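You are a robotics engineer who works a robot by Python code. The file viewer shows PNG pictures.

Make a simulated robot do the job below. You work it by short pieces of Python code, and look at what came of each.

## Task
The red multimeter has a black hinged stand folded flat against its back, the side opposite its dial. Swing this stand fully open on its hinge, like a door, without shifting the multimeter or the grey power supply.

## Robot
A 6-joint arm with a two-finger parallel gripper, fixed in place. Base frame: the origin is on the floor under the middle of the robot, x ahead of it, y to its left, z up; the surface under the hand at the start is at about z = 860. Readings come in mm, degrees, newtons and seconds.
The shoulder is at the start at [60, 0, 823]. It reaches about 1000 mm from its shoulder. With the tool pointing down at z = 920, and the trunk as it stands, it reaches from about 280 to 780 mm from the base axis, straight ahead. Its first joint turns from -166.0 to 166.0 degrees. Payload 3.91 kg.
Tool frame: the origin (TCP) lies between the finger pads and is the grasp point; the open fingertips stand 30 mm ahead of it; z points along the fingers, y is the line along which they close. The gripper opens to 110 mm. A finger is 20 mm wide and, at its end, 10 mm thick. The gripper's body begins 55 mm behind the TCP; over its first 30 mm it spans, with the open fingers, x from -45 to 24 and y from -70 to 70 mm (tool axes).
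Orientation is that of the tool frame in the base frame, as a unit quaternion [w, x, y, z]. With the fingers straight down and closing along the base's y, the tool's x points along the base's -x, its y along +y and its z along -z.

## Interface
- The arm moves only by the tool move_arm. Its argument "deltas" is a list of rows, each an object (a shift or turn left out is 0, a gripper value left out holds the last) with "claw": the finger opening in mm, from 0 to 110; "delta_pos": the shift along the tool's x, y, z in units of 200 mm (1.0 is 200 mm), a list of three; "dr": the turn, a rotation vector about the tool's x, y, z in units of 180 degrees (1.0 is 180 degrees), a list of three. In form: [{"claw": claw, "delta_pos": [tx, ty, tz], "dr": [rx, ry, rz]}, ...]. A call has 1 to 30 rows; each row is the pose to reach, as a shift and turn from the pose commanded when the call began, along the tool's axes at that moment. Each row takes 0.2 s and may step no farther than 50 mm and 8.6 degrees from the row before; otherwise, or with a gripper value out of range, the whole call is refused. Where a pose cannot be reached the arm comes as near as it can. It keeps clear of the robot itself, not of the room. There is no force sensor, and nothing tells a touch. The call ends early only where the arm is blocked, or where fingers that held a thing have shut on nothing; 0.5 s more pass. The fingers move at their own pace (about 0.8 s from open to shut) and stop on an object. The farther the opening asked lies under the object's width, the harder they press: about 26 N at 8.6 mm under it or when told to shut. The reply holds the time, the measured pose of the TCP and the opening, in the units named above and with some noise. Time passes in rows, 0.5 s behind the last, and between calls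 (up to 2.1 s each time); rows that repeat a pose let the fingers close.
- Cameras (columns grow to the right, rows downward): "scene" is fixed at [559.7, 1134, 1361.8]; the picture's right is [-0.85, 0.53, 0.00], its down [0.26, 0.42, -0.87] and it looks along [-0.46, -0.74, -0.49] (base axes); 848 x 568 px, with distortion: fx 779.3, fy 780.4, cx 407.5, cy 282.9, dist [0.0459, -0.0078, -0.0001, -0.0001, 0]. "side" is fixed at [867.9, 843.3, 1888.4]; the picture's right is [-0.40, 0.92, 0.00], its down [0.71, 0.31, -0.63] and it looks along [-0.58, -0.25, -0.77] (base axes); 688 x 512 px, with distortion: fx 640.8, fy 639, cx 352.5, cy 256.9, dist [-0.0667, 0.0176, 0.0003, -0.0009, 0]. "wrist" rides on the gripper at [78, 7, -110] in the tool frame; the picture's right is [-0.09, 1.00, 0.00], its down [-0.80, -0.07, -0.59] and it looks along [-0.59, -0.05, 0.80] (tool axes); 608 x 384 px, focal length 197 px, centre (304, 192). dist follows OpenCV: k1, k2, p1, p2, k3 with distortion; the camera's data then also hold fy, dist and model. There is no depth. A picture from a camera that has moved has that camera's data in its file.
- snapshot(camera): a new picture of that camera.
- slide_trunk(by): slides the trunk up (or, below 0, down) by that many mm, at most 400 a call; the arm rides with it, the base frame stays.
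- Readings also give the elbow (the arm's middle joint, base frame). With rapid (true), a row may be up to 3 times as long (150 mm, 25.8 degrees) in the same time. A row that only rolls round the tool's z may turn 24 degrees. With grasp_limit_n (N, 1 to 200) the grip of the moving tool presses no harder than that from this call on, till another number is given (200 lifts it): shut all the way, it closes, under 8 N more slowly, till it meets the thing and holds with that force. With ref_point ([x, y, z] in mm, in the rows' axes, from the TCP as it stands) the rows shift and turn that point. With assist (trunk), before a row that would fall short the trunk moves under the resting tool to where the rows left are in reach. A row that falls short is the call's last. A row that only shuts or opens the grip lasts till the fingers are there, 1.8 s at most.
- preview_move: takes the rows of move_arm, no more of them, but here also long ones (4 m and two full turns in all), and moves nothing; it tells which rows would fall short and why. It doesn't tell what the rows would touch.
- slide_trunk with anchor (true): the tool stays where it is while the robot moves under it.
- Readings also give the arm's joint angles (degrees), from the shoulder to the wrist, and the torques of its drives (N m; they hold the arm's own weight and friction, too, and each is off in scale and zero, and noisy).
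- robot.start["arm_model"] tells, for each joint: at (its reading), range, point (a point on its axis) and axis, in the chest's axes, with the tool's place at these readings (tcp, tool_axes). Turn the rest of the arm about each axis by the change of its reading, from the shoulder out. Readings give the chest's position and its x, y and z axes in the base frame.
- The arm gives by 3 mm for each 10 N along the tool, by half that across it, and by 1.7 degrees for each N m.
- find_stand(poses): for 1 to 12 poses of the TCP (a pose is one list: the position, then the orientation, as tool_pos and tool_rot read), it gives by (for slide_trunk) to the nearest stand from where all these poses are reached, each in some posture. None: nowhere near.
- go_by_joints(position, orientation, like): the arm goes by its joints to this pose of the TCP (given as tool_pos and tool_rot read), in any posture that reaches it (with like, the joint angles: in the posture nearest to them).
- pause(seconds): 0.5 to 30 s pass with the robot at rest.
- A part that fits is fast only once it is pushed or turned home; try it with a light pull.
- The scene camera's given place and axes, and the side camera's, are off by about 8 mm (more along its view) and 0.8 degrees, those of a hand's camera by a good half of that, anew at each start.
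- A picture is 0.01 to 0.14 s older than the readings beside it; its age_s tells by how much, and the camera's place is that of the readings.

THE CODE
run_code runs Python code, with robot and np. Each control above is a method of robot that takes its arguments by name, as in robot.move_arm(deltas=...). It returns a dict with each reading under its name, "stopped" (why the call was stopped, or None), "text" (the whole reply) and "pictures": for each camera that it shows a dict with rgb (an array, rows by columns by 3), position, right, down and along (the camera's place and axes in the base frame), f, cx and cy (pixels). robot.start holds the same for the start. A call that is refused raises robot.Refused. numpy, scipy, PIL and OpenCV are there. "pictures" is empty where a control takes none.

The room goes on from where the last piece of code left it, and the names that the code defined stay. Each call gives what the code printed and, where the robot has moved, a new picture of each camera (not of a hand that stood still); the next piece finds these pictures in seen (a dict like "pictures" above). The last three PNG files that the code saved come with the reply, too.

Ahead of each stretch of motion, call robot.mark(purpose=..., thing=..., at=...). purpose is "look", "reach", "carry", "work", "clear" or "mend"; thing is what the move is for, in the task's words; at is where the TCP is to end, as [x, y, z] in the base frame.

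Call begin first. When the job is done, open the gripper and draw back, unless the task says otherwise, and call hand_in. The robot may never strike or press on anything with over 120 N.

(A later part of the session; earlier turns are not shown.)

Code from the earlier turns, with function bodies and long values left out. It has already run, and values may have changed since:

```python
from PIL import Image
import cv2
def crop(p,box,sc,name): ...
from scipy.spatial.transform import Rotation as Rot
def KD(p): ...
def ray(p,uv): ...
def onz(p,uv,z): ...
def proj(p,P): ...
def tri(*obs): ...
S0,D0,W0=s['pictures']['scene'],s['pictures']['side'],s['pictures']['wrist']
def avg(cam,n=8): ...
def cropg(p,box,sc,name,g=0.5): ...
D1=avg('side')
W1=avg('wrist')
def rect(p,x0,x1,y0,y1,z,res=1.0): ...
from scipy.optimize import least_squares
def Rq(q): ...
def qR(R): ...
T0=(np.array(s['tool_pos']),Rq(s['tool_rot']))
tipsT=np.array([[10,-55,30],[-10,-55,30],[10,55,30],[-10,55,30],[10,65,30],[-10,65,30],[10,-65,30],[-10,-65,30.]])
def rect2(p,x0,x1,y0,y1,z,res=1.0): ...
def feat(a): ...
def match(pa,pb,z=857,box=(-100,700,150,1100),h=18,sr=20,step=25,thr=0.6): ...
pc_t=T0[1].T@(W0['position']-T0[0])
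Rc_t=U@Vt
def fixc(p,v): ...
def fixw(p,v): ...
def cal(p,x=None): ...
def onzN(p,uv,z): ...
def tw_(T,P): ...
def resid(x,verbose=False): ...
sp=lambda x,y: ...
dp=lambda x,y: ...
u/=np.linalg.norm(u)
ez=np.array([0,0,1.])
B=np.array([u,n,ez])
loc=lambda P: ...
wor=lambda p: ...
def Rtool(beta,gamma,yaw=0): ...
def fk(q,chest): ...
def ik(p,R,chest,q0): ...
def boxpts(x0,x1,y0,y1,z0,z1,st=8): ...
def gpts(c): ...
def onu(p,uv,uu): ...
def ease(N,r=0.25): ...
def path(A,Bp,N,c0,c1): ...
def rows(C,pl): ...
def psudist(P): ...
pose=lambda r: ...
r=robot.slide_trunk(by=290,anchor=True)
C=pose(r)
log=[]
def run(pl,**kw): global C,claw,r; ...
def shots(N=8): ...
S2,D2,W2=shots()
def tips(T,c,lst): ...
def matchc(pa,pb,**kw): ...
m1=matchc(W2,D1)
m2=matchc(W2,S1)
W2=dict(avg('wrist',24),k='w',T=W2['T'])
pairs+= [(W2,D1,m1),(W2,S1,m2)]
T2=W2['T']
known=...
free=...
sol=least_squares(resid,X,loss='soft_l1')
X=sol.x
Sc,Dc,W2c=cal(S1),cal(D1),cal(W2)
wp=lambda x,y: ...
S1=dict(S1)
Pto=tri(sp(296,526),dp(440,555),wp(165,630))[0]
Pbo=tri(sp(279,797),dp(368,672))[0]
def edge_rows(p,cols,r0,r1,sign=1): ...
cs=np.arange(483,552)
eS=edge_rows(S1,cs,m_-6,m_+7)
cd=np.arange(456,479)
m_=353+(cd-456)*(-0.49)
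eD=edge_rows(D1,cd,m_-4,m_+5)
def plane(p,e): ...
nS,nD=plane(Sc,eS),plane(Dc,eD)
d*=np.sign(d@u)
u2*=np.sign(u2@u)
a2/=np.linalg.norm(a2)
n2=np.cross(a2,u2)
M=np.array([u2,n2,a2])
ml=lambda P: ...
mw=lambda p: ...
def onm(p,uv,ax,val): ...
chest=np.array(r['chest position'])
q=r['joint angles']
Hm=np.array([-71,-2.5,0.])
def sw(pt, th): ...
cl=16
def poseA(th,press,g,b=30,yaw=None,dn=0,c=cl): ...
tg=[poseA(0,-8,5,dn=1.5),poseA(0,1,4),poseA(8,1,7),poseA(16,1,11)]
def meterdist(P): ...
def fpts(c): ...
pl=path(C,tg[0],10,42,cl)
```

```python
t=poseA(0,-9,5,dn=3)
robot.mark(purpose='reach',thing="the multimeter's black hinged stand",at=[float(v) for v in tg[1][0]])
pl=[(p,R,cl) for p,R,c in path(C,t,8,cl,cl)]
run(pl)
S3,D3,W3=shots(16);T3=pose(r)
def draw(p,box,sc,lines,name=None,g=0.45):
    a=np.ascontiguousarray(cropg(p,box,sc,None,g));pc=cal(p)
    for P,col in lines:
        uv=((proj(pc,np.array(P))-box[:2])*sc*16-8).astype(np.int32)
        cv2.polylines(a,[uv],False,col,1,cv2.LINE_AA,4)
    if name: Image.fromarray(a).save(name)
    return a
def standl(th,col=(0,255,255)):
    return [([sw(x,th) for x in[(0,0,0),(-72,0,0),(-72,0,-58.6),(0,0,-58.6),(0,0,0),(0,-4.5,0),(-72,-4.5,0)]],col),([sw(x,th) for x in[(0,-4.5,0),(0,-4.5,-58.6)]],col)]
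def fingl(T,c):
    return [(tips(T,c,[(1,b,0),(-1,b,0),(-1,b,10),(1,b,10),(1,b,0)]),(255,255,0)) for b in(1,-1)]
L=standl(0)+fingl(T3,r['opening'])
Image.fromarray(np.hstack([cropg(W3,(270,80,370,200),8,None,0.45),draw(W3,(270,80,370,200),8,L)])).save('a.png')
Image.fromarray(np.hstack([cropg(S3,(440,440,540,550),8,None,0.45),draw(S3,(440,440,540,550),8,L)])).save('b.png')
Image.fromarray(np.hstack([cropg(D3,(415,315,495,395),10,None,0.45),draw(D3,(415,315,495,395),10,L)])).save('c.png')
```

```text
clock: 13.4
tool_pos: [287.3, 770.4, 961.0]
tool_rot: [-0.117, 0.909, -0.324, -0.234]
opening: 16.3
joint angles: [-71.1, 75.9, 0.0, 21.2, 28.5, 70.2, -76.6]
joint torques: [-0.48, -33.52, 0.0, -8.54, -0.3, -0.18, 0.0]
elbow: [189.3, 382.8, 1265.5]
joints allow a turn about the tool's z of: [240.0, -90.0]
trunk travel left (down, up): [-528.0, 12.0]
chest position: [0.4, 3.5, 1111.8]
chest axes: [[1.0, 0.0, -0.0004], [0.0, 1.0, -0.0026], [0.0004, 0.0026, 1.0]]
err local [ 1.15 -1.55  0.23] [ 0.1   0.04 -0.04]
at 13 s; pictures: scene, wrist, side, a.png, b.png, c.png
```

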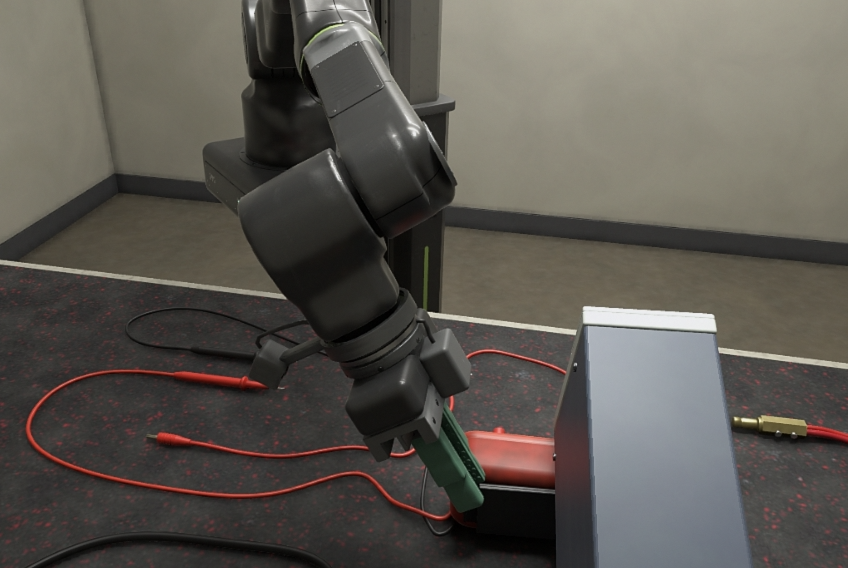

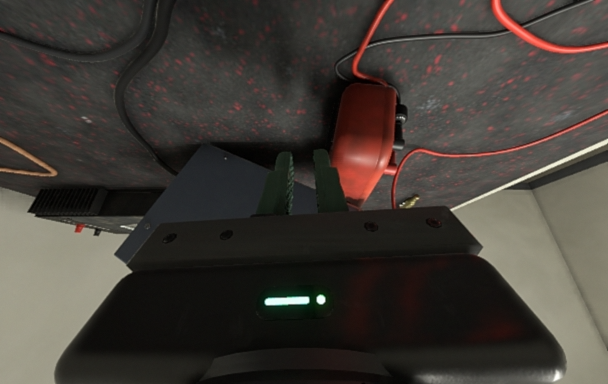

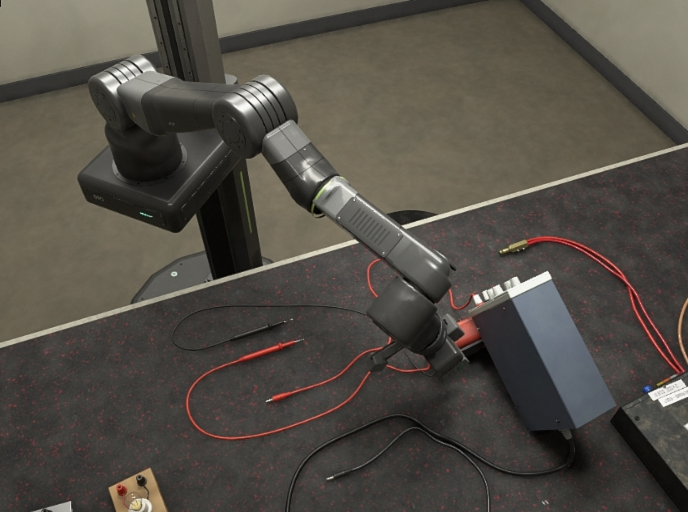

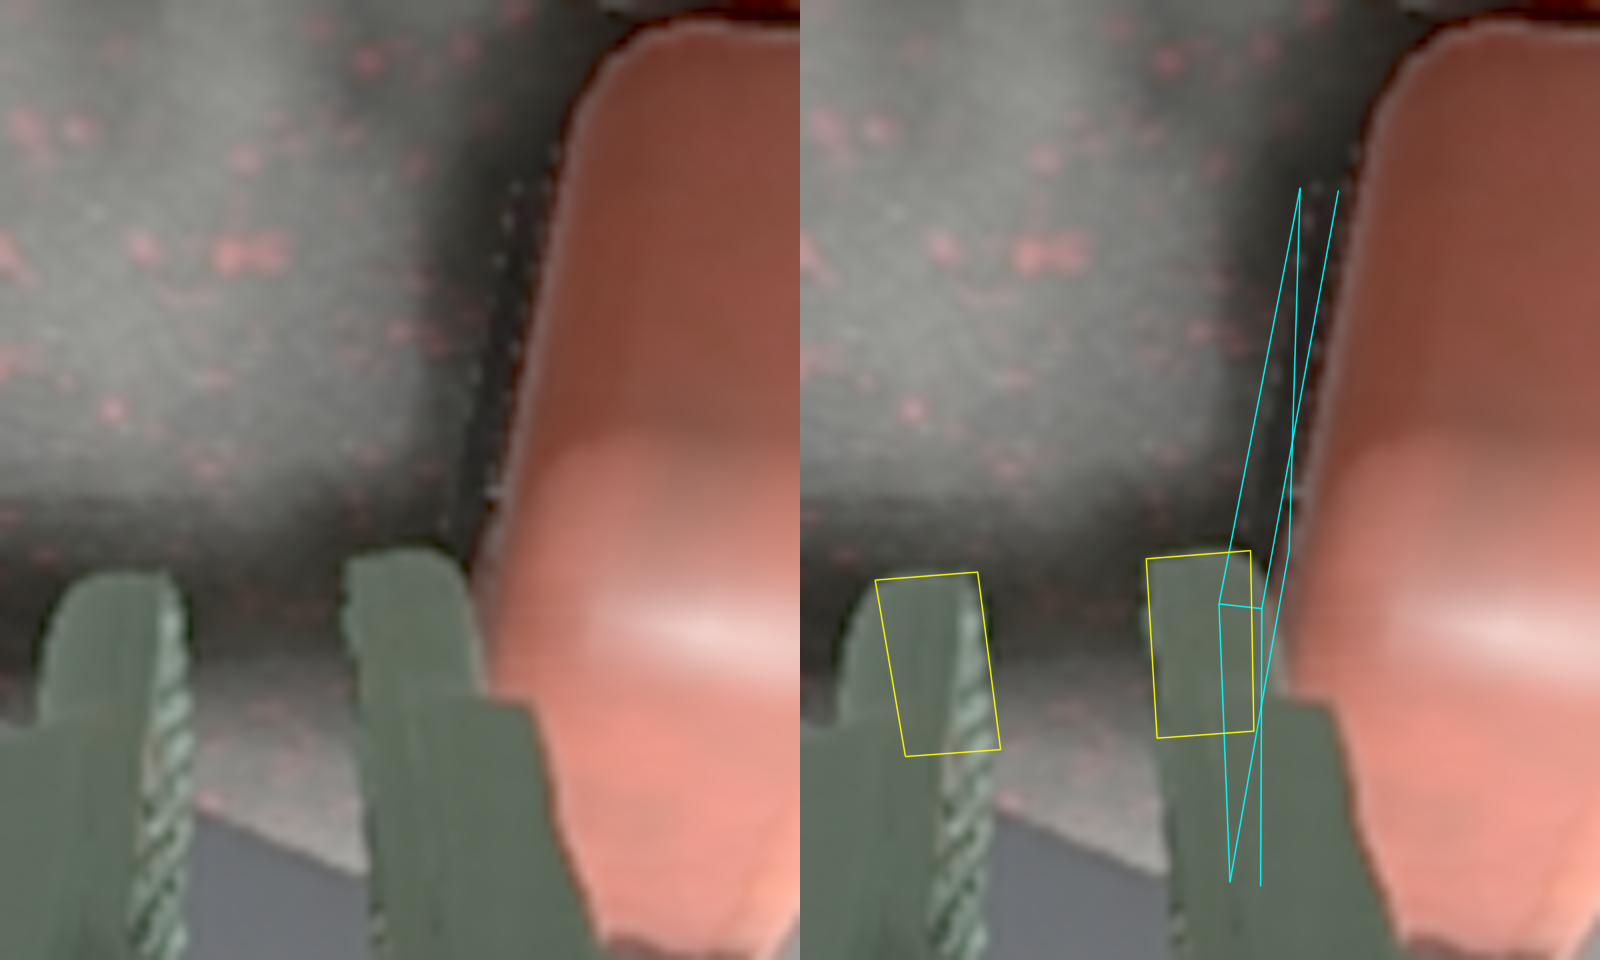

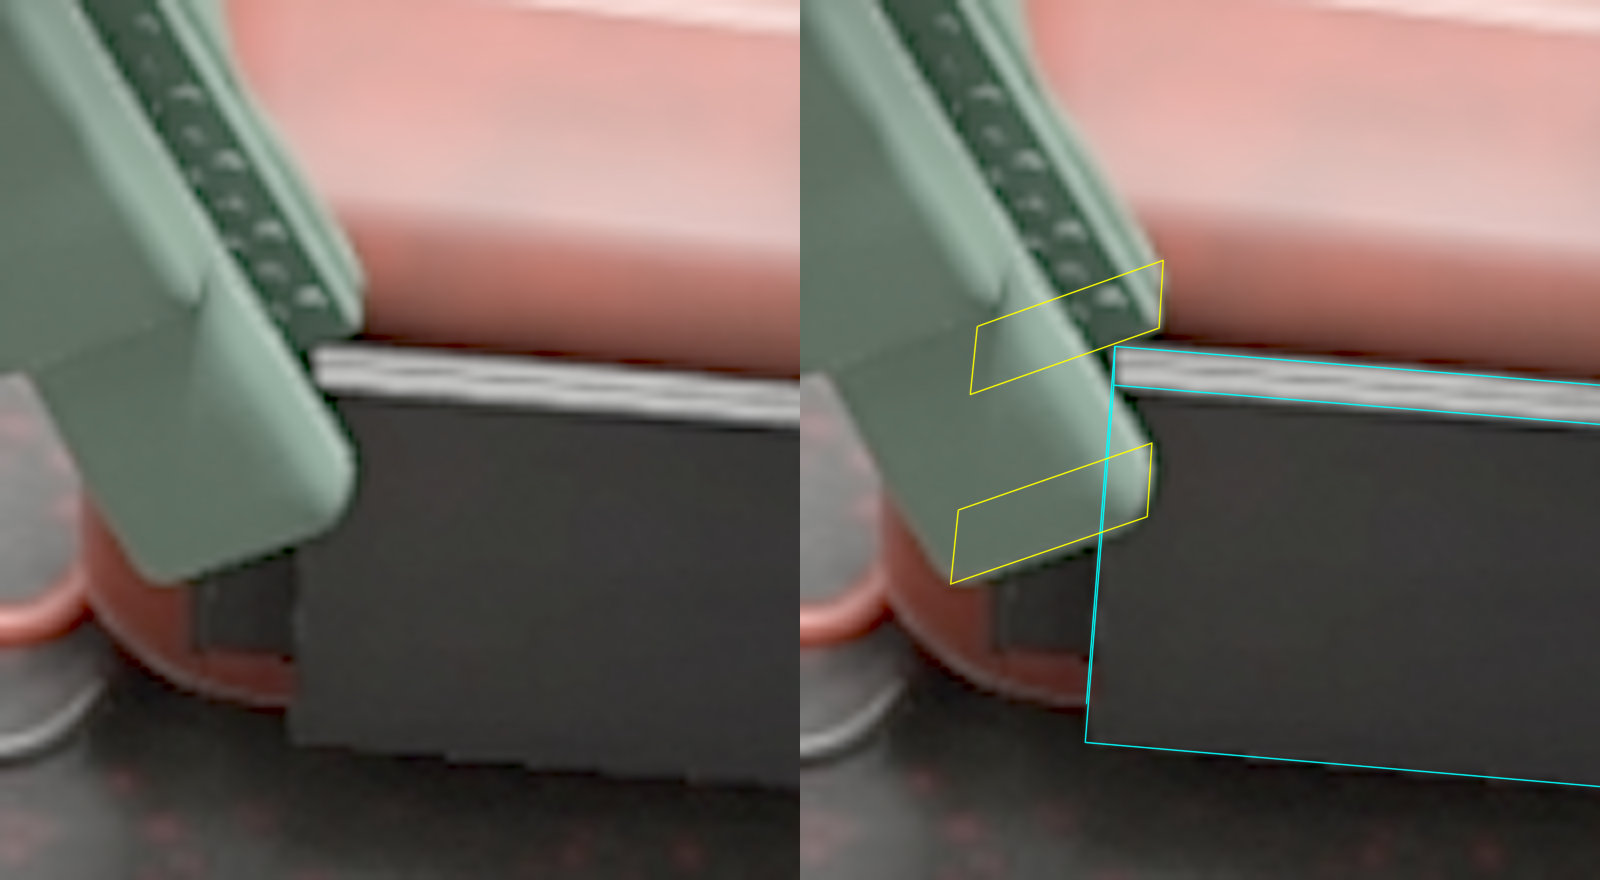

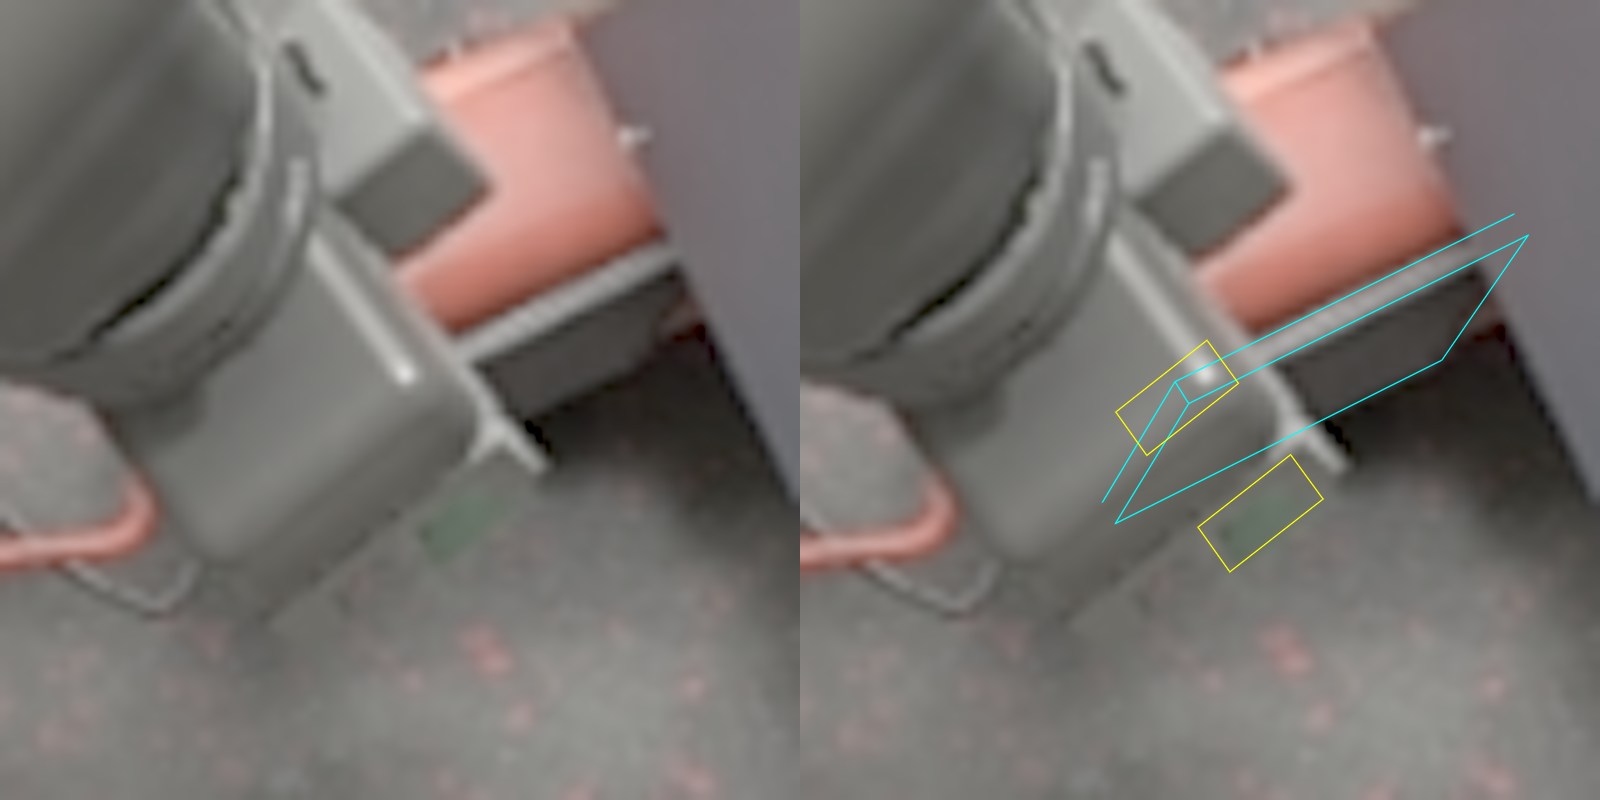

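```python
def wpose(N=6):
    ps=[];Rs=[]
    for i in range(N):
        p=robot.snapshot(camera='wrist')['pictures']['wrist']
        A=np.array([p['right'],p['down'],p['along']]);U,_,Vt=np.linalg.svd(A.T@Rc_t);R=U@Vt
        ps.append(p['position']-R@pc_t);Rs.append(R)
    return (np.mean(ps,0),Rot.from_matrix(Rs).mean().as_matrix()),np.std(ps,0)
Tw,sd=wpose();print(Tw[0],sd,T3[0],C[0])
p=r['pictures']['wrist'];print(p['position'],W3['position'],T3[0]+T3[1]@pc_t)
m3=matchc(W3,D1);m4=matchc(W3,S1)
for m in(m3,m4):print(len(m),B@np.median([x[4] for x in m],0),np.std([x[4] for x in m],0))
print('corner in tool',T3[1].T@(mw((0,0,0))-T3[0]),T3[1].T@(mw((0,-4.5,0))-T3[0]))
def shift(pa,pb,box):
    f=lambda p:cv2.GaussianBlur((p['rgbf'][...,0]-p['rgbf'][...,1]).astype(np.float32) if box[4]=='r' else p['rgbf'].mean(-1).astype(np.float32),(0,0),0.8)
    a=f(pa)[box[1]:box[3],box[0]:box[2]].copy();Wm=np.array([[1,0,box[0]],[0,1,box[1]]],np.float32)
    try: cc,Wm=cv2.findTransformECC(a,f(pb),Wm,cv2.MOTION_TRANSLATION,(3,100,1e-6),None,1)
    except Exception as e: return None
    return np.round([Wm[0,2]-box[0],Wm[1,2]-box[1],cc],2)
def check(S,D):
    print('plug',shift(S1,S,(491,422,510,436,'r')),'meter top',shift(S1,S,(505,426,560,444,'r')),'psu L',shift(S1,S,(574,300,600,332,'g')),'psu R',shift(S1,S,(700,306,725,340,'g')),'psu side',shift(D1,D,(530,264,560,290,'g')),'psu rear',shift(D1,D,(555,410,590,436,'g')))
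check(S3,D3)
cropg(W3,(315,85,355,165),12,'a.png',0.3);
```

```text
[289.51 769.24 961.44] [0. 0. 0.] [287.3 770.4 961. ] [287.32 772.33 960.77]
Traceback (most recent call last):
  File "code17", line 10, in <module>
    p=r['pictures']['wrist'];print(p['position'],W3['position'],T3[0]+T3[1]@pc_t)
      ~~~~~~~~~~~~~^^^^^^^^^
KeyError: 'wrist'
at 13 s; pictures: none, as the robot has not moved
```

```python
for W in(W0,W1,W2,W3,seen['wrist']):
    T=W.get('T',T0 if W is W0 else T3);A=np.array([W['right'],W['down'],W['along']])
    print(T[1].T@(W['position']-T[0]),W['position']-T[0]-T[1]@[78,7,-110],np.degrees(Rot.from_matrix(A.T@Rc_t@T[1].T).as_rotvec()),W['age_s'])
m3=matchc(W3,D1);m4=matchc(W3,S1)
for m in(m3,m4):print(len(m),B@np.median([x[4] for x in m],0),np.std([x[4] for x in m],0))
print('corner in tool',T3[1].T@(mw((0,0,0))-T3[0]),T3[1].T@(mw((0,-4.5,0))-T3[0]))
def shift(pa,pb,box):
    f=lambda p:cv2.GaussianBlur((p['rgbf'][...,0]-p['rgbf'][...,1]).astype(np.float32) if box[4]=='r' else p['rgbf'].mean(-1).astype(np.float32),(0,0),0.8)
    a=f(pa)[box[1]:box[3],box[0]:box[2]].copy();Wm=np.array([[1,0,box[0]],[0,1,box[1]]],np.float32)
    try: cc,Wm=cv2.findTransformECC(a,f(pb),Wm,cv2.MOTION_TRANSLATION,(3,100,1e-6),None,1)
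    except Exception as e: return None
    return np.round([Wm[0,2]-box[0],Wm[1,2]-box[1],cc],2)
def check(S,D):
    print('plug',shift(S1,S,(491,422,510,436,'r')),'meter top',shift(S1,S,(505,426,560,444,'r')),'psu L',shift(S1,S,(574,300,600,332,'g')),'psu R',shift(S1,S,(700,306,725,340,'g')),'psu side',shift(D1,D,(530,264,560,290,'g')),'psu rear',shift(D1,D,(555,410,590,436,'g')))
check(S3,D3)
cropg(W3,(315,85,355,165),12,'a.png',0.3);
```

```text
[  77.38    6.7  -108.05] [ 0.62 -0.3  -1.94] [-0.  0.  0.] 0.018
[  77.38    6.7  -108.05] [ 0.62 -0.3  -1.94] [-0.  0.  0.] 0.018
[  77.33    6.91 -107.46] [-0.79  1.29 -2.15] [ 0.02  0.13 -0.01] 0.033
[  79.39    5.95 -109.57] [ 1.47  0.21 -1.  ] [-0.01  0.08  0.06] 0.027
[  79.39    5.95 -109.57] [ 1.47  0.21 -1.  ] [-0.01  0.08  0.06] 0.027
77 [-0.67  1.1   0.  ] [0.96 0.82 0.  ]
6 [-0.62  0.4   0.  ] [0.14 0.09 0.  ]
corner in tool [-0.01 15.56 39.53] [-0.42 19.92 38.51]
plug [0.02 0.06 1.  ] meter top [-0.06  0.03  1.  ] psu L [ 0.05 -0.02  1.  ] psu R [ 0. -0.  1.] psu side [-0. -0.  1.] psu rear [-0.03  0.01  1.  ]
at 13 s; pictures: a.png
```

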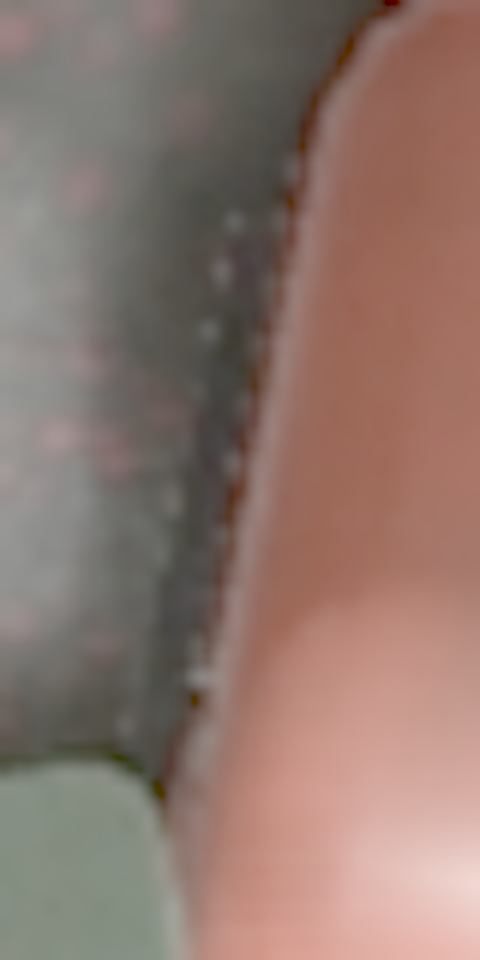

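```python
Tn=[T0,log[0][0],log[1][0]]
pairs+=[(W3,D1,m3),(W3,S1,m4)]
kn=[(W1,0,tipsT[:4],np.array([[405,187],[432,268],[983,141],[973,228]])/4+[130,110],0.8),
 (S1,0,[[10,-55,30],[-10,-55,30],[10,64,29],[-10,64,29],[-10,55,30]],np.array([[364,573],[258,584],[688,737],[575,756],[548,740]])/7+[215,0],1),
 (D1,0,[[10,-55,30],[-10,-55,30],[10,64,29],[-10,64,29]],(np.array([[1110,522],[1068,568],[1519,653],[1482,702]])-[840,0])/7+[155,90],1),
 (W3,2,[[10,8.15,30],[10,-8.15,30]],np.array([[347,556],[173,570]])/8+[270,80],0.3),
 (S3,2,[[-10,8.15,30]],np.array([[361,330]])/8+[440,440],0.3),
 (S3,2,[[0,-17,30]],np.array([[(155+350)/2,(590+526)/2]])/8+[440,440],0.6),
 (S2,1,[[0,-29.5,30]],np.array([[(312+424)/2,(631+594)/2]])/4+[380,330],0.7),
 (D2,1,[[0,-29.5,30]],np.array([[(505+592)/2,(600+520)/2]])/10+[420,310],0.7)]
free.append([(S1,(430+279/6,400+797/6)),(D1,(410+36.8,300+67.2)),(W3,(315+230/12,85+218/12))])
def resid2(y,verbose=False):
    global known
    Ts=[(Tn[i][0]+y[19+6*i:22+6*i],Rot.from_rotvec(np.radians(y[22+6*i:25+6*i])).as_matrix()@Tn[i][1]) for i in range(3)]
    W1['T'],W2['T'],W3['T']=Ts
    known=[(p,tw_(Ts[i],P),uv,sg) for p,i,P,uv,sg in kn]
    return np.r_[resid(y[:19],verbose),y[19:]/np.r_[[1.2]*3,[.2]*3,[.6]*3,[.2]*3,[.05]*3,[.15]*3]]
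so=least_squares(resid2,np.r_[X,np.zeros(18)],loss='soft_l1');X=so.x[:19];print(so.x);resid2(so.x,True)
Sc,Dc,W2c,W3c=cal(S1),cal(D1),cal(W2),cal(W3)
Pto2=tri(sp(296,528),dp(440,555),wp(165,630));Pbo2=tri(sp(279,797),dp(368,672),(W3c,(315+230/12,85+218/12)))
print(Pto2,Pbo2,ml(Pto2[0]),ml(Pbo2[0]))
print('corner in tool',W3['T'][1].T@(Pto2[0]-W3['T'][0]))
print('free edge, wrist',[onm(W3c,(315+x/12,85+y/12),0,ml(Pto2[0])[0]) for x,y in[(236,222),(175,498),(127,722),(198,678),(232,462),(280,220)]])
print('body rim',[onm(W3c,(315+x/12,85+y/12),0,8) for x,y in[(298,200),(245,480),(205,700)]])
```

```text
[ -1.88  -9.7  -13.37  -0.45   1.1   -0.73 -10.28  -3.46  -8.45   0.
   0.49   0.11  -3.15  -0.01  -2.98  -0.02  -0.17  -0.23 859.65  -0.14
   0.8   -1.36   0.08   0.11   0.11   0.61   1.21  -1.09   0.05   0.2
  -0.18  -0.    -0.     0.01   0.07  -0.05   0.12]
pair s d 152 [0.02 0.  ] [0.12 0.09]
pair w d 181 [ 0.   -0.02] [0.19 0.17]
pair w s 39 [-0.12 -0.09] [0.16 0.16]
pair w d 66 [-0.05  0.03] [0.1 0.1]
pair w s 9 [-0.07 -0.01] [0.12 0.04]
pair w d 77 [-0.01  0.02] [0.14 0.09]
pair w s 6 [0.07 0.01] [0.1  0.06]
known w [ 1.37 -0.87  1.7   0.4  -0.93 -0.51 -1.59  0.82]
known s [ 0.75 -0.02  0.2   0.44 -0.75 -0.55 -1.39 -0.72 -1.1   0.47]
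known d [ 0.26 -0.19  0.07  0.28  0.34 -0.9  -0.14 -0.45]
known w [-0.39  0.08  0.29 -0.02]
known s [-0.06  0.57]
known s [-0.21 -1.1 ]
known s [-0.04 -0.56]
known d [-0.99 -0.52]
free [ 232.3   826.01 1102.62] [0.05 0.01 0.04 0.04]
free [ 168.48  874.39 1101.8 ] [ 0.45 -0.19 -0.07  0.15]
free [ 177.55  884.4  1096.63] [-0.35  0.25  0.17 -0.09]
free [262.73 773.81 925.21] [-0.01  0.33 -0.11 -0.08 -0.18  0.13]
free [211.72 798.47 952.65] [ 0.02 -0.79  0.3  -0.07 -0.04 -0.72]
free [294.14 900.43 887.25] [-0.06  0.22  0.06  0.28]
free [314.22 934.44 858.01] [-0.47  0.76  0.2   1.1 ]
free [255.33 765.6  867.39] [ 0.13  0.06 -0.05 -0.03 -0.16 -0.02]
(array([262.73, 773.81, 925.21]), [0.2, 0.3, 0.2]) (array([255.33, 765.6 , 867.39]), [0.1, 0.2, 0.1]) [-1.11  0.36 -0.68] [ -1.85  -0.   -59.53]
corner in tool [ 0.24 16.81 39.87]
free edge, wrist [array([ -1.11,  -0.77, -58.34]), array([ -1.11,  -0.15, -30.67]), array([ -1.11,   0.2 , -10.34]), array([ -1.11,  -4.21, -14.72]), array([ -1.11,  -3.84, -34.48]), array([ -1.11,  -4.14, -58.84])]
body rim [array([  8.  ,  -6.  , -51.12]), array([  8.  ,  -5.79, -24.79]), array([ 8.  , -5.75, -6.08])]
at 13 s; pictures: none, as the robot has not moved
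```

```python
Pto=Pto2[0];Pbo=Pbo2[0]
nS=plane(Sc,eS);u2=np.cross(nS,ez);u2/=np.linalg.norm(u2);u2*=np.sign(u2@u)
a2=Pto-Pbo;a2-=u2*(a2@u2);a2/=np.linalg.norm(a2);n2=np.cross(a2,u2);M=np.array([u2,n2,a2]);print(M@B.T*100)
def ontool(p,T,uv,ax,val):
    o,d=ray(p,uv);o=T[1].T@(o-T[0]);d=T[1].T@d;return o+d*(val-o[ax])/d[ax]
for xy in[(347,556),(410,549),(440,553),(458,570),(470,600),(480,650),(488,692),(535,702),(110,573),(80,582),(58,610),(44,660),(40,720)]:
    print(xy,ontool(W3c,W3['T'],np.array(xy)/8+[270,80],0,10),ontool(W3c,W3['T'],np.array(xy)/8+[270,80],0,8))
cropg(W3,(305,140,345,175),24,'a.png',0.4)
print('meter top front rim',[onm(Sc,(520,434.5),1,v) for v in(-40,-45,-50)])
print('front rim wrist',[onm(W2c,(320+520/9,90+880/9),2,v) for v in(8,11,14)])
```

```text
[[ 99.99  -1.19   0.  ]
 [  1.17  98.22 -18.74]
 [  0.22  18.74  98.23]]
(347, 556) [10.    8.46 30.09] [ 8.    8.51 34.48]
(410, 549) [10.   14.54 30.56] [ 8.   14.78 34.96]
(440, 553) [10.   17.3  29.13] [ 8.   17.63 33.49]
(458, 570) [10.   18.63 25.11] [ 8.   19.   29.34]
(470, 600) [10.   19.1  18.73] [ 8.   19.49 22.77]
(480, 650) [10.   18.99  9.16] [ 8.   19.38 12.91]
(488, 692) [10.   18.88  1.9 ] [ 8.   19.26  5.42]
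(535, 702) [10.   22.4  -0.26] [ 8.   22.89  3.19]
(110, 573) [ 10.   -14.55  30.45] [  8.   -15.22  34.85]
(80, 582) [ 10.   -17.34  28.94] [  8.   -18.09  33.29]
(58, 610) [ 10.   -18.85  23.19] [  8.   -19.65  27.37]
(44, 660) [ 10.   -19.02  13.37] [  8.   -19.82  17.24]
(40, 720) [ 10.   -18.1    2.74] [  8.   -18.87   6.28]
meter top front rim [array([-30.14, -40.  ,  18.71]), array([-30.7 , -45.  ,  12.83]), array([-31.27, -50.  ,   6.95])]
front rim wrist [array([-24.36, -47.87,   8.  ]), array([-21.29, -47.36,  11.  ]), array([-18.22, -46.85,  14.  ])]
at 13 s; pictures: a.png
```

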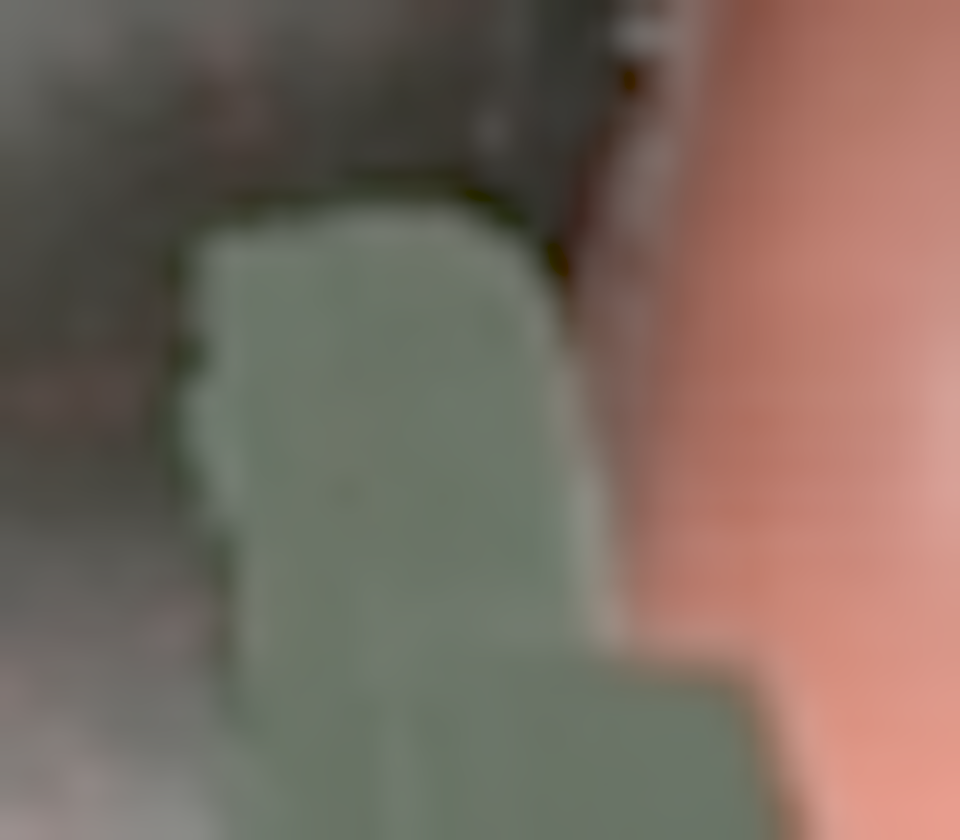

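```python
Hm=np.array([-70,-2.2,0.])
t=poseA(0,0.7,4,dn=1.0)
print(C[1].T@(t[0]-C[0]))
robot.mark(purpose='reach',thing="the multimeter's black hinged stand",at=[float(v) for v in t[0]])
run(path(C,t,6,cl,cl))
def look(th=0,N=10):
    global S,D,W
    S,D,W=shots(N)
    for p in(S,D,W):p['T']=C
    check(S,D)
    L=standl(th)+fingl(C,claw)
    Image.fromarray(np.hstack([cropg(W,(270,80,390,200),7,None,0.45),draw(W,(270,80,390,200),7,L)])).save('a.png')
    Image.fromarray(np.hstack([cropg(S,(440,440,560,568),7,None,0.45),draw(S,(440,440,560,568),7,L)])).save('b.png')
    Image.fromarray(np.hstack([cropg(D,(420,315,504,399),10,None,0.45),draw(D,(420,315,504,399),10,L)])).save('c.png')
def truepose(W):
    W=dict(W);T=W['T'];m=matchc(W,D1)
    P=onzN(Dc,[k[1] for k in m],X[18]);uv=np.array([k[0] for k in m])
    def f(v):
        W['T']=(T[0]+v[:3],Rot.from_rotvec(np.radians(v[3:])).as_matrix()@T[1]);return (proj(cal(W),P)-uv).ravel()/0.3
    so=least_squares(f,np.zeros(6),loss='soft_l1');f(so.x)
    print('seen pose - commanded: tool axes',T[1].T@so.x[:3],'meter axes',M@so.x[:3],'rot',M@so.x[3:],len(m));return W['T']
look();truepose(W3);truepose(W);print('stand edge',shift(S1,S,(500,478,560,500,'g')))
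S4,D4,W4=S,D,W
```

```text
[-0.78  1.35 10.69]
clock: 14.9
tool_pos: [282.6, 772.9, 952.7]
tool_rot: [-0.111, 0.911, -0.321, -0.236]
opening: 16.3
joint angles: [-71.4, 77.3, 0.0, 19.6, 28.5, 71.2, -76.3]
joint torques: [-2.87, -32.02, 0.17, -8.38, -0.17, -0.25, 0.1]
elbow: [190.5, 385.4, 1256.3]
joints allow a turn about the tool's z of: [240.0, -90.0]
trunk travel left (down, up): [-528.0, 12.0]
chest position: [0.4, 3.3, 1111.9]
chest axes: [[1.0, -0.0002, -0.0005], [0.0002, 1.0, -0.0024], [0.0005, 0.0024, 1.0]]
err local [ 1.97 -1.89  0.85] [0.25 0.01 0.1 ]
plug [0.   0.09 1.  ] meter top [-0.05  0.06  1.  ] psu L [ 0.04 -0.01  1.  ] psu R [0.02 0.   1.  ] psu side [-0.  0.  1.] psu rear [-0.01  0.01  1.  ]
seen pose - commanded: tool axes [ 0.09  0.05 -0.11] meter axes [ 0.13 -0.06  0.03] rot [ 0.01  0.03 -0.01] 76
seen pose - commanded: tool axes [ 0.73 -0.11 -1.18] meter axes [ 1.22 -0.08  0.65] rot [ 0.16 -0.09  0.22] 78
stand edge [0.03 0.04 1.  ]
at 15 s; pictures: scene, wrist, side, a.png, b.png, c.png
```

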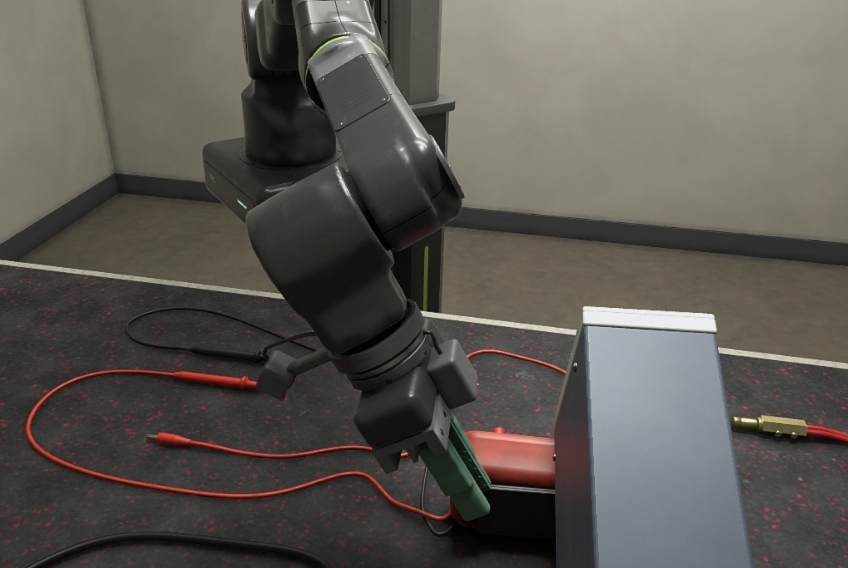

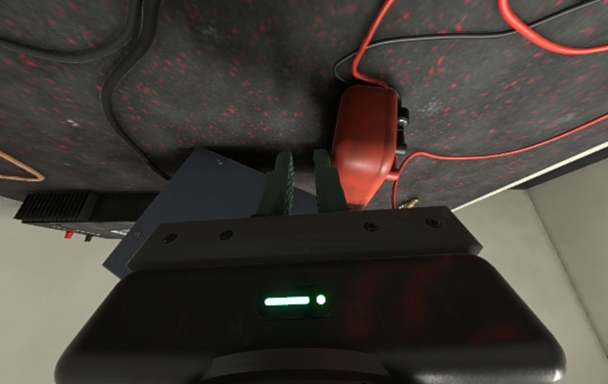

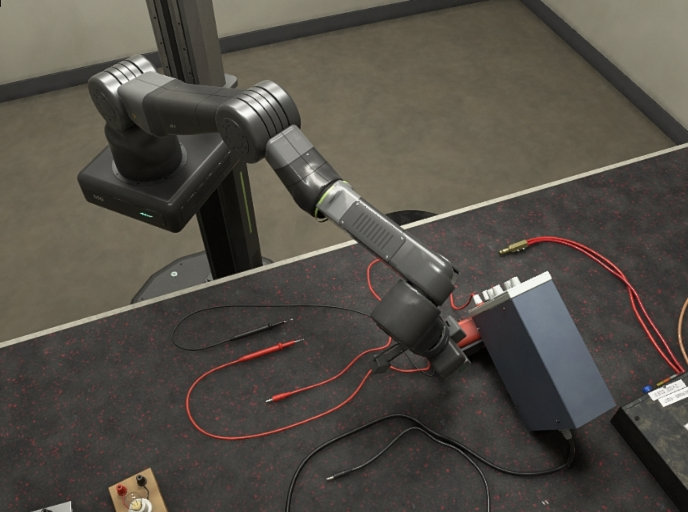

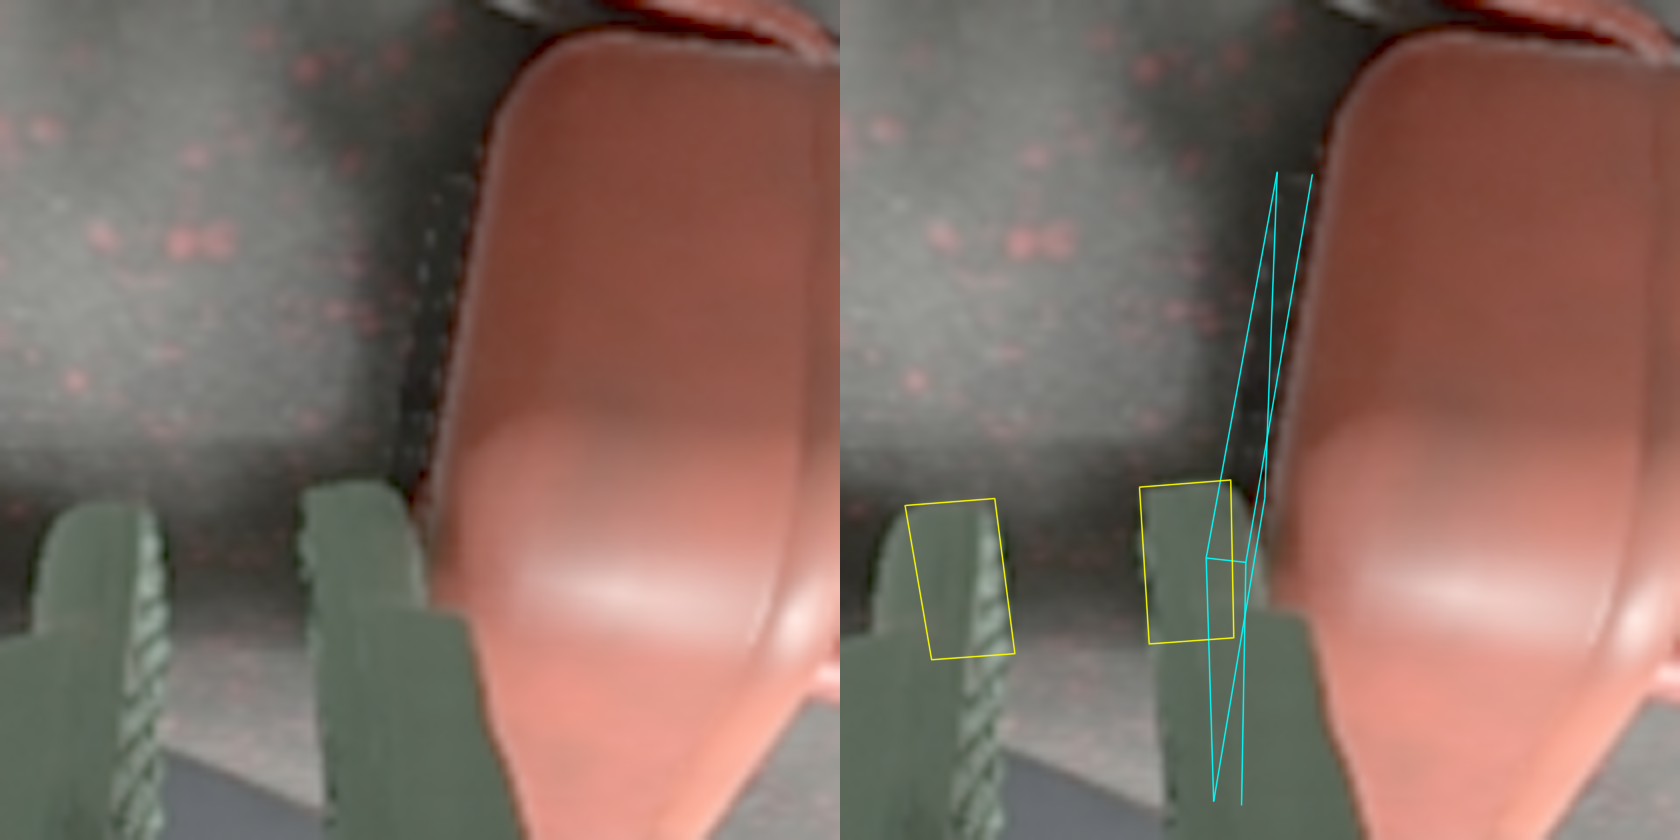

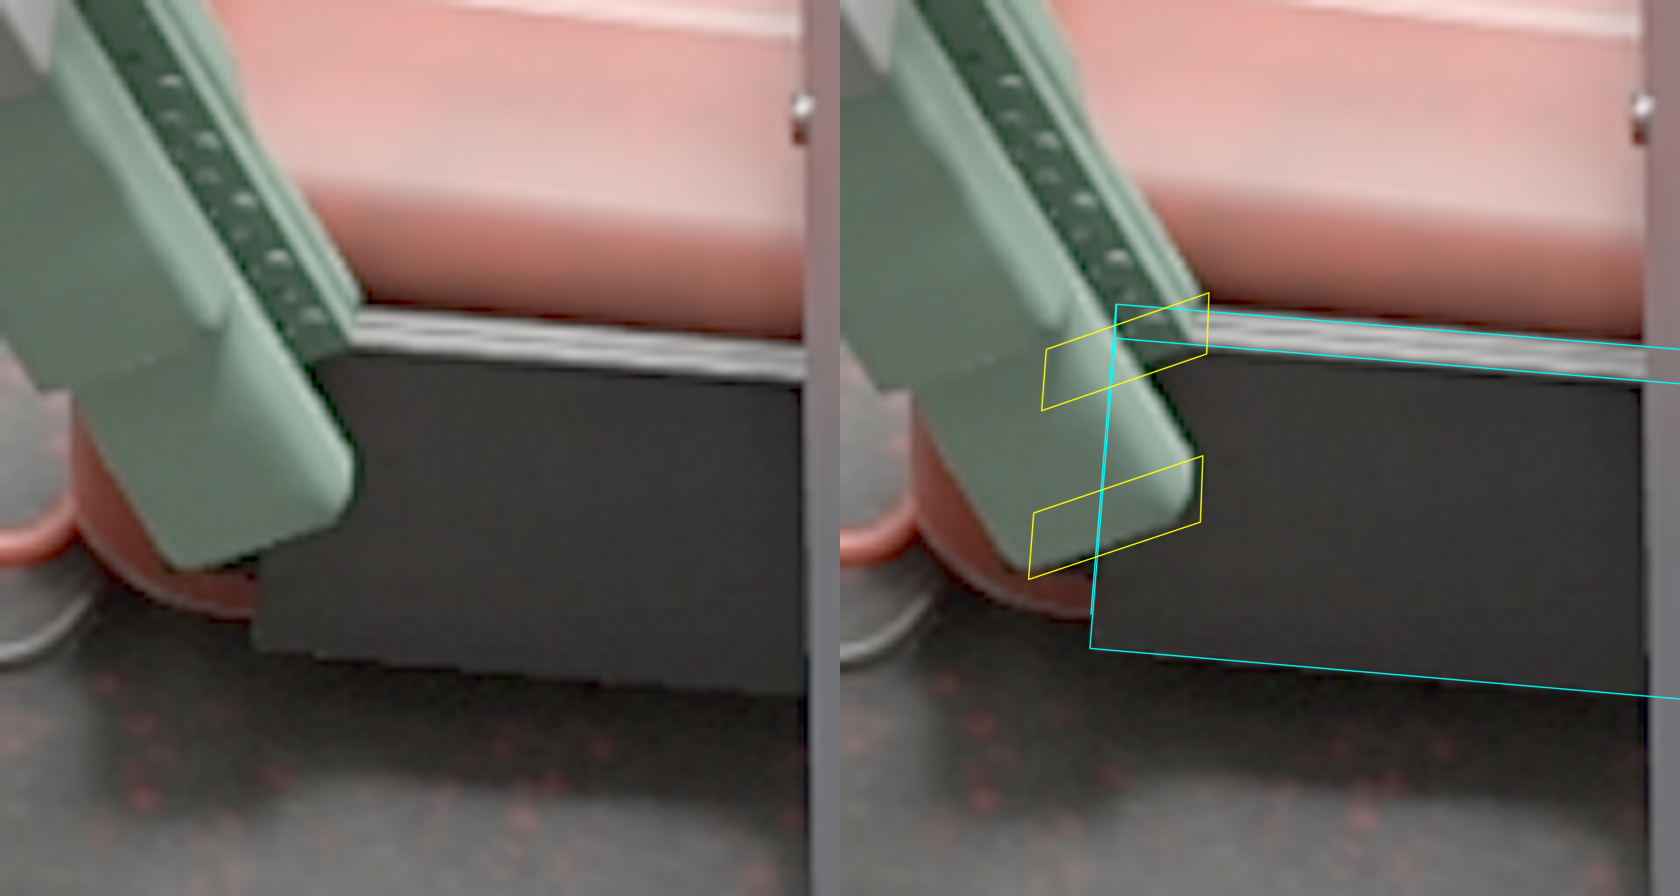

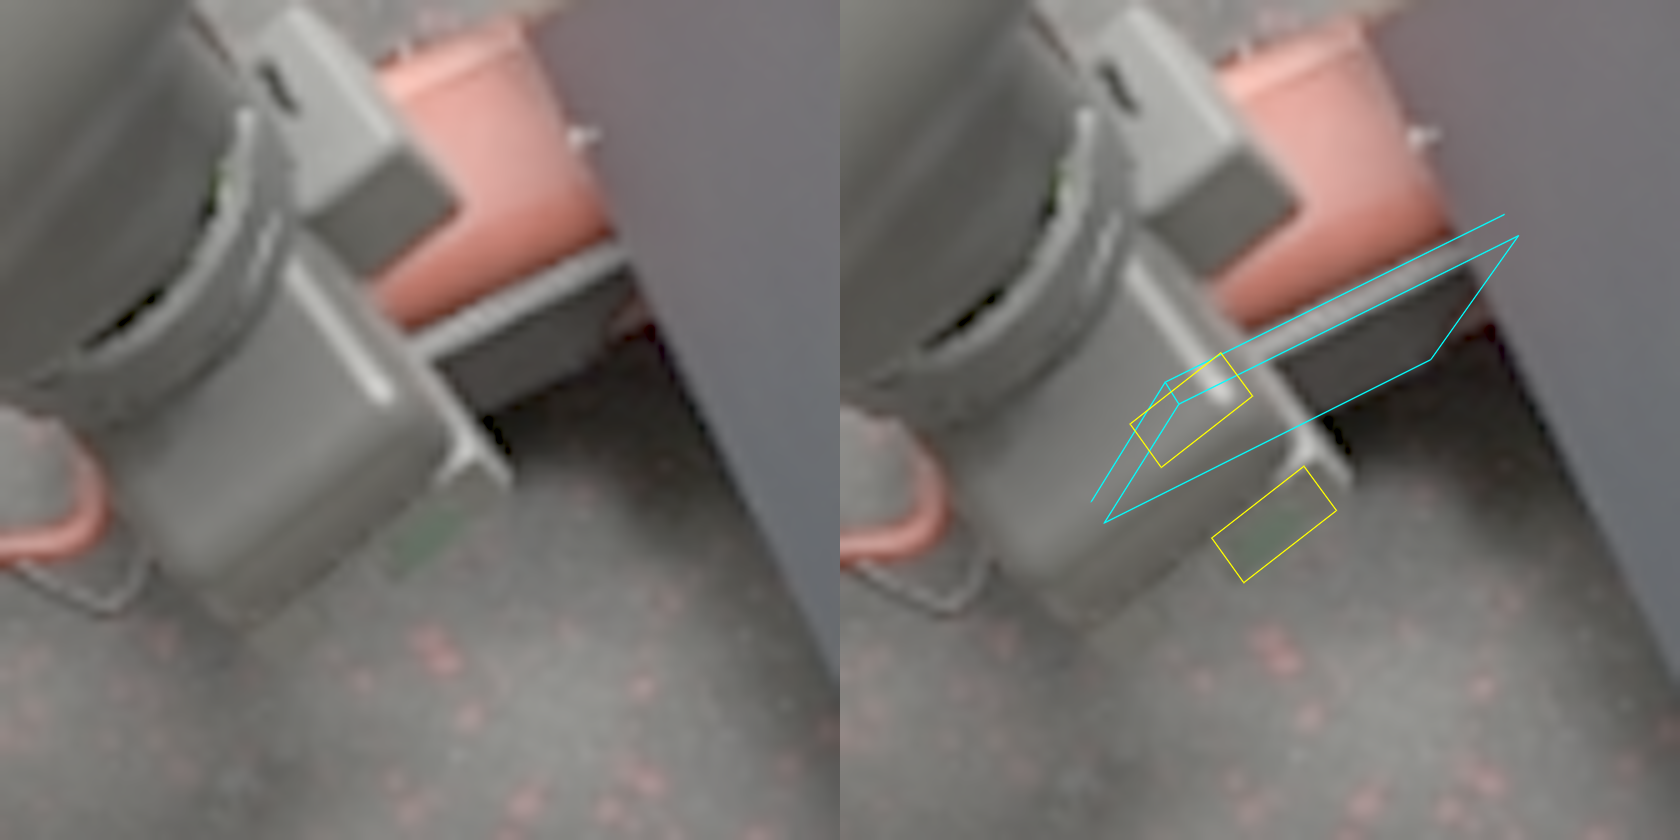

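```python
def arcA(t0,t1,N,press=0.7):
    return [poseA(th,press,np.interp(th,[0,8,16,20],[4,7,11,13]),dn=1.0)+(cl,) for th in t0+(t1-t0)*ease(N)]
robot.mark(purpose='work',thing="the multimeter's black hinged stand",at=[float(v) for v in arcA(0,18,3)[-1][0]])
run(arcA(0,7,6))
look(7);truepose(W);
```

```text
clock: 16.4
tool_pos: [286.5, 780.3, 953.3]
tool_rot: [-0.138, 0.923, -0.28, -0.224]
opening: 16.1
joint angles: [-71.5, 77.5, 0.0, 19.5, 28.1, 68.9, -81.7]
joint torques: [-3.08, -31.88, -0.05, -8.02, -0.01, -0.15, 0.1]
elbow: [189.6, 387.2, 1252.8]
joints allow a turn about the tool's z of: [250.0, -90.0]
trunk travel left (down, up): [-528.0, 12.0]
chest position: [0.5, 3.2, 1111.8]
chest axes: [[1.0, 0.0, -0.0006], [0.0, 1.0, -0.0023], [0.0006, 0.0023, 1.0]]
err local [ 2.38 -0.63  1.79] [-0.25  0.07 -0.21]
plug [0.02 0.14 1.  ] meter top [-0.05  0.13  1.  ] psu L [ 0.09 -0.01  1.  ] psu R [0.03 0.02 1.  ] psu side [ 0.01 -0.    1.  ] psu rear [-0.   -0.03  1.  ]
seen pose - commanded: tool axes [ 0.91 -0.56 -0.99] meter axes [1.26 0.46 0.58] rot [-0.22  0.01 -0.1 ] 70
at 16 s; pictures: scene, wrist, side, a.png, b.png, c.png
```

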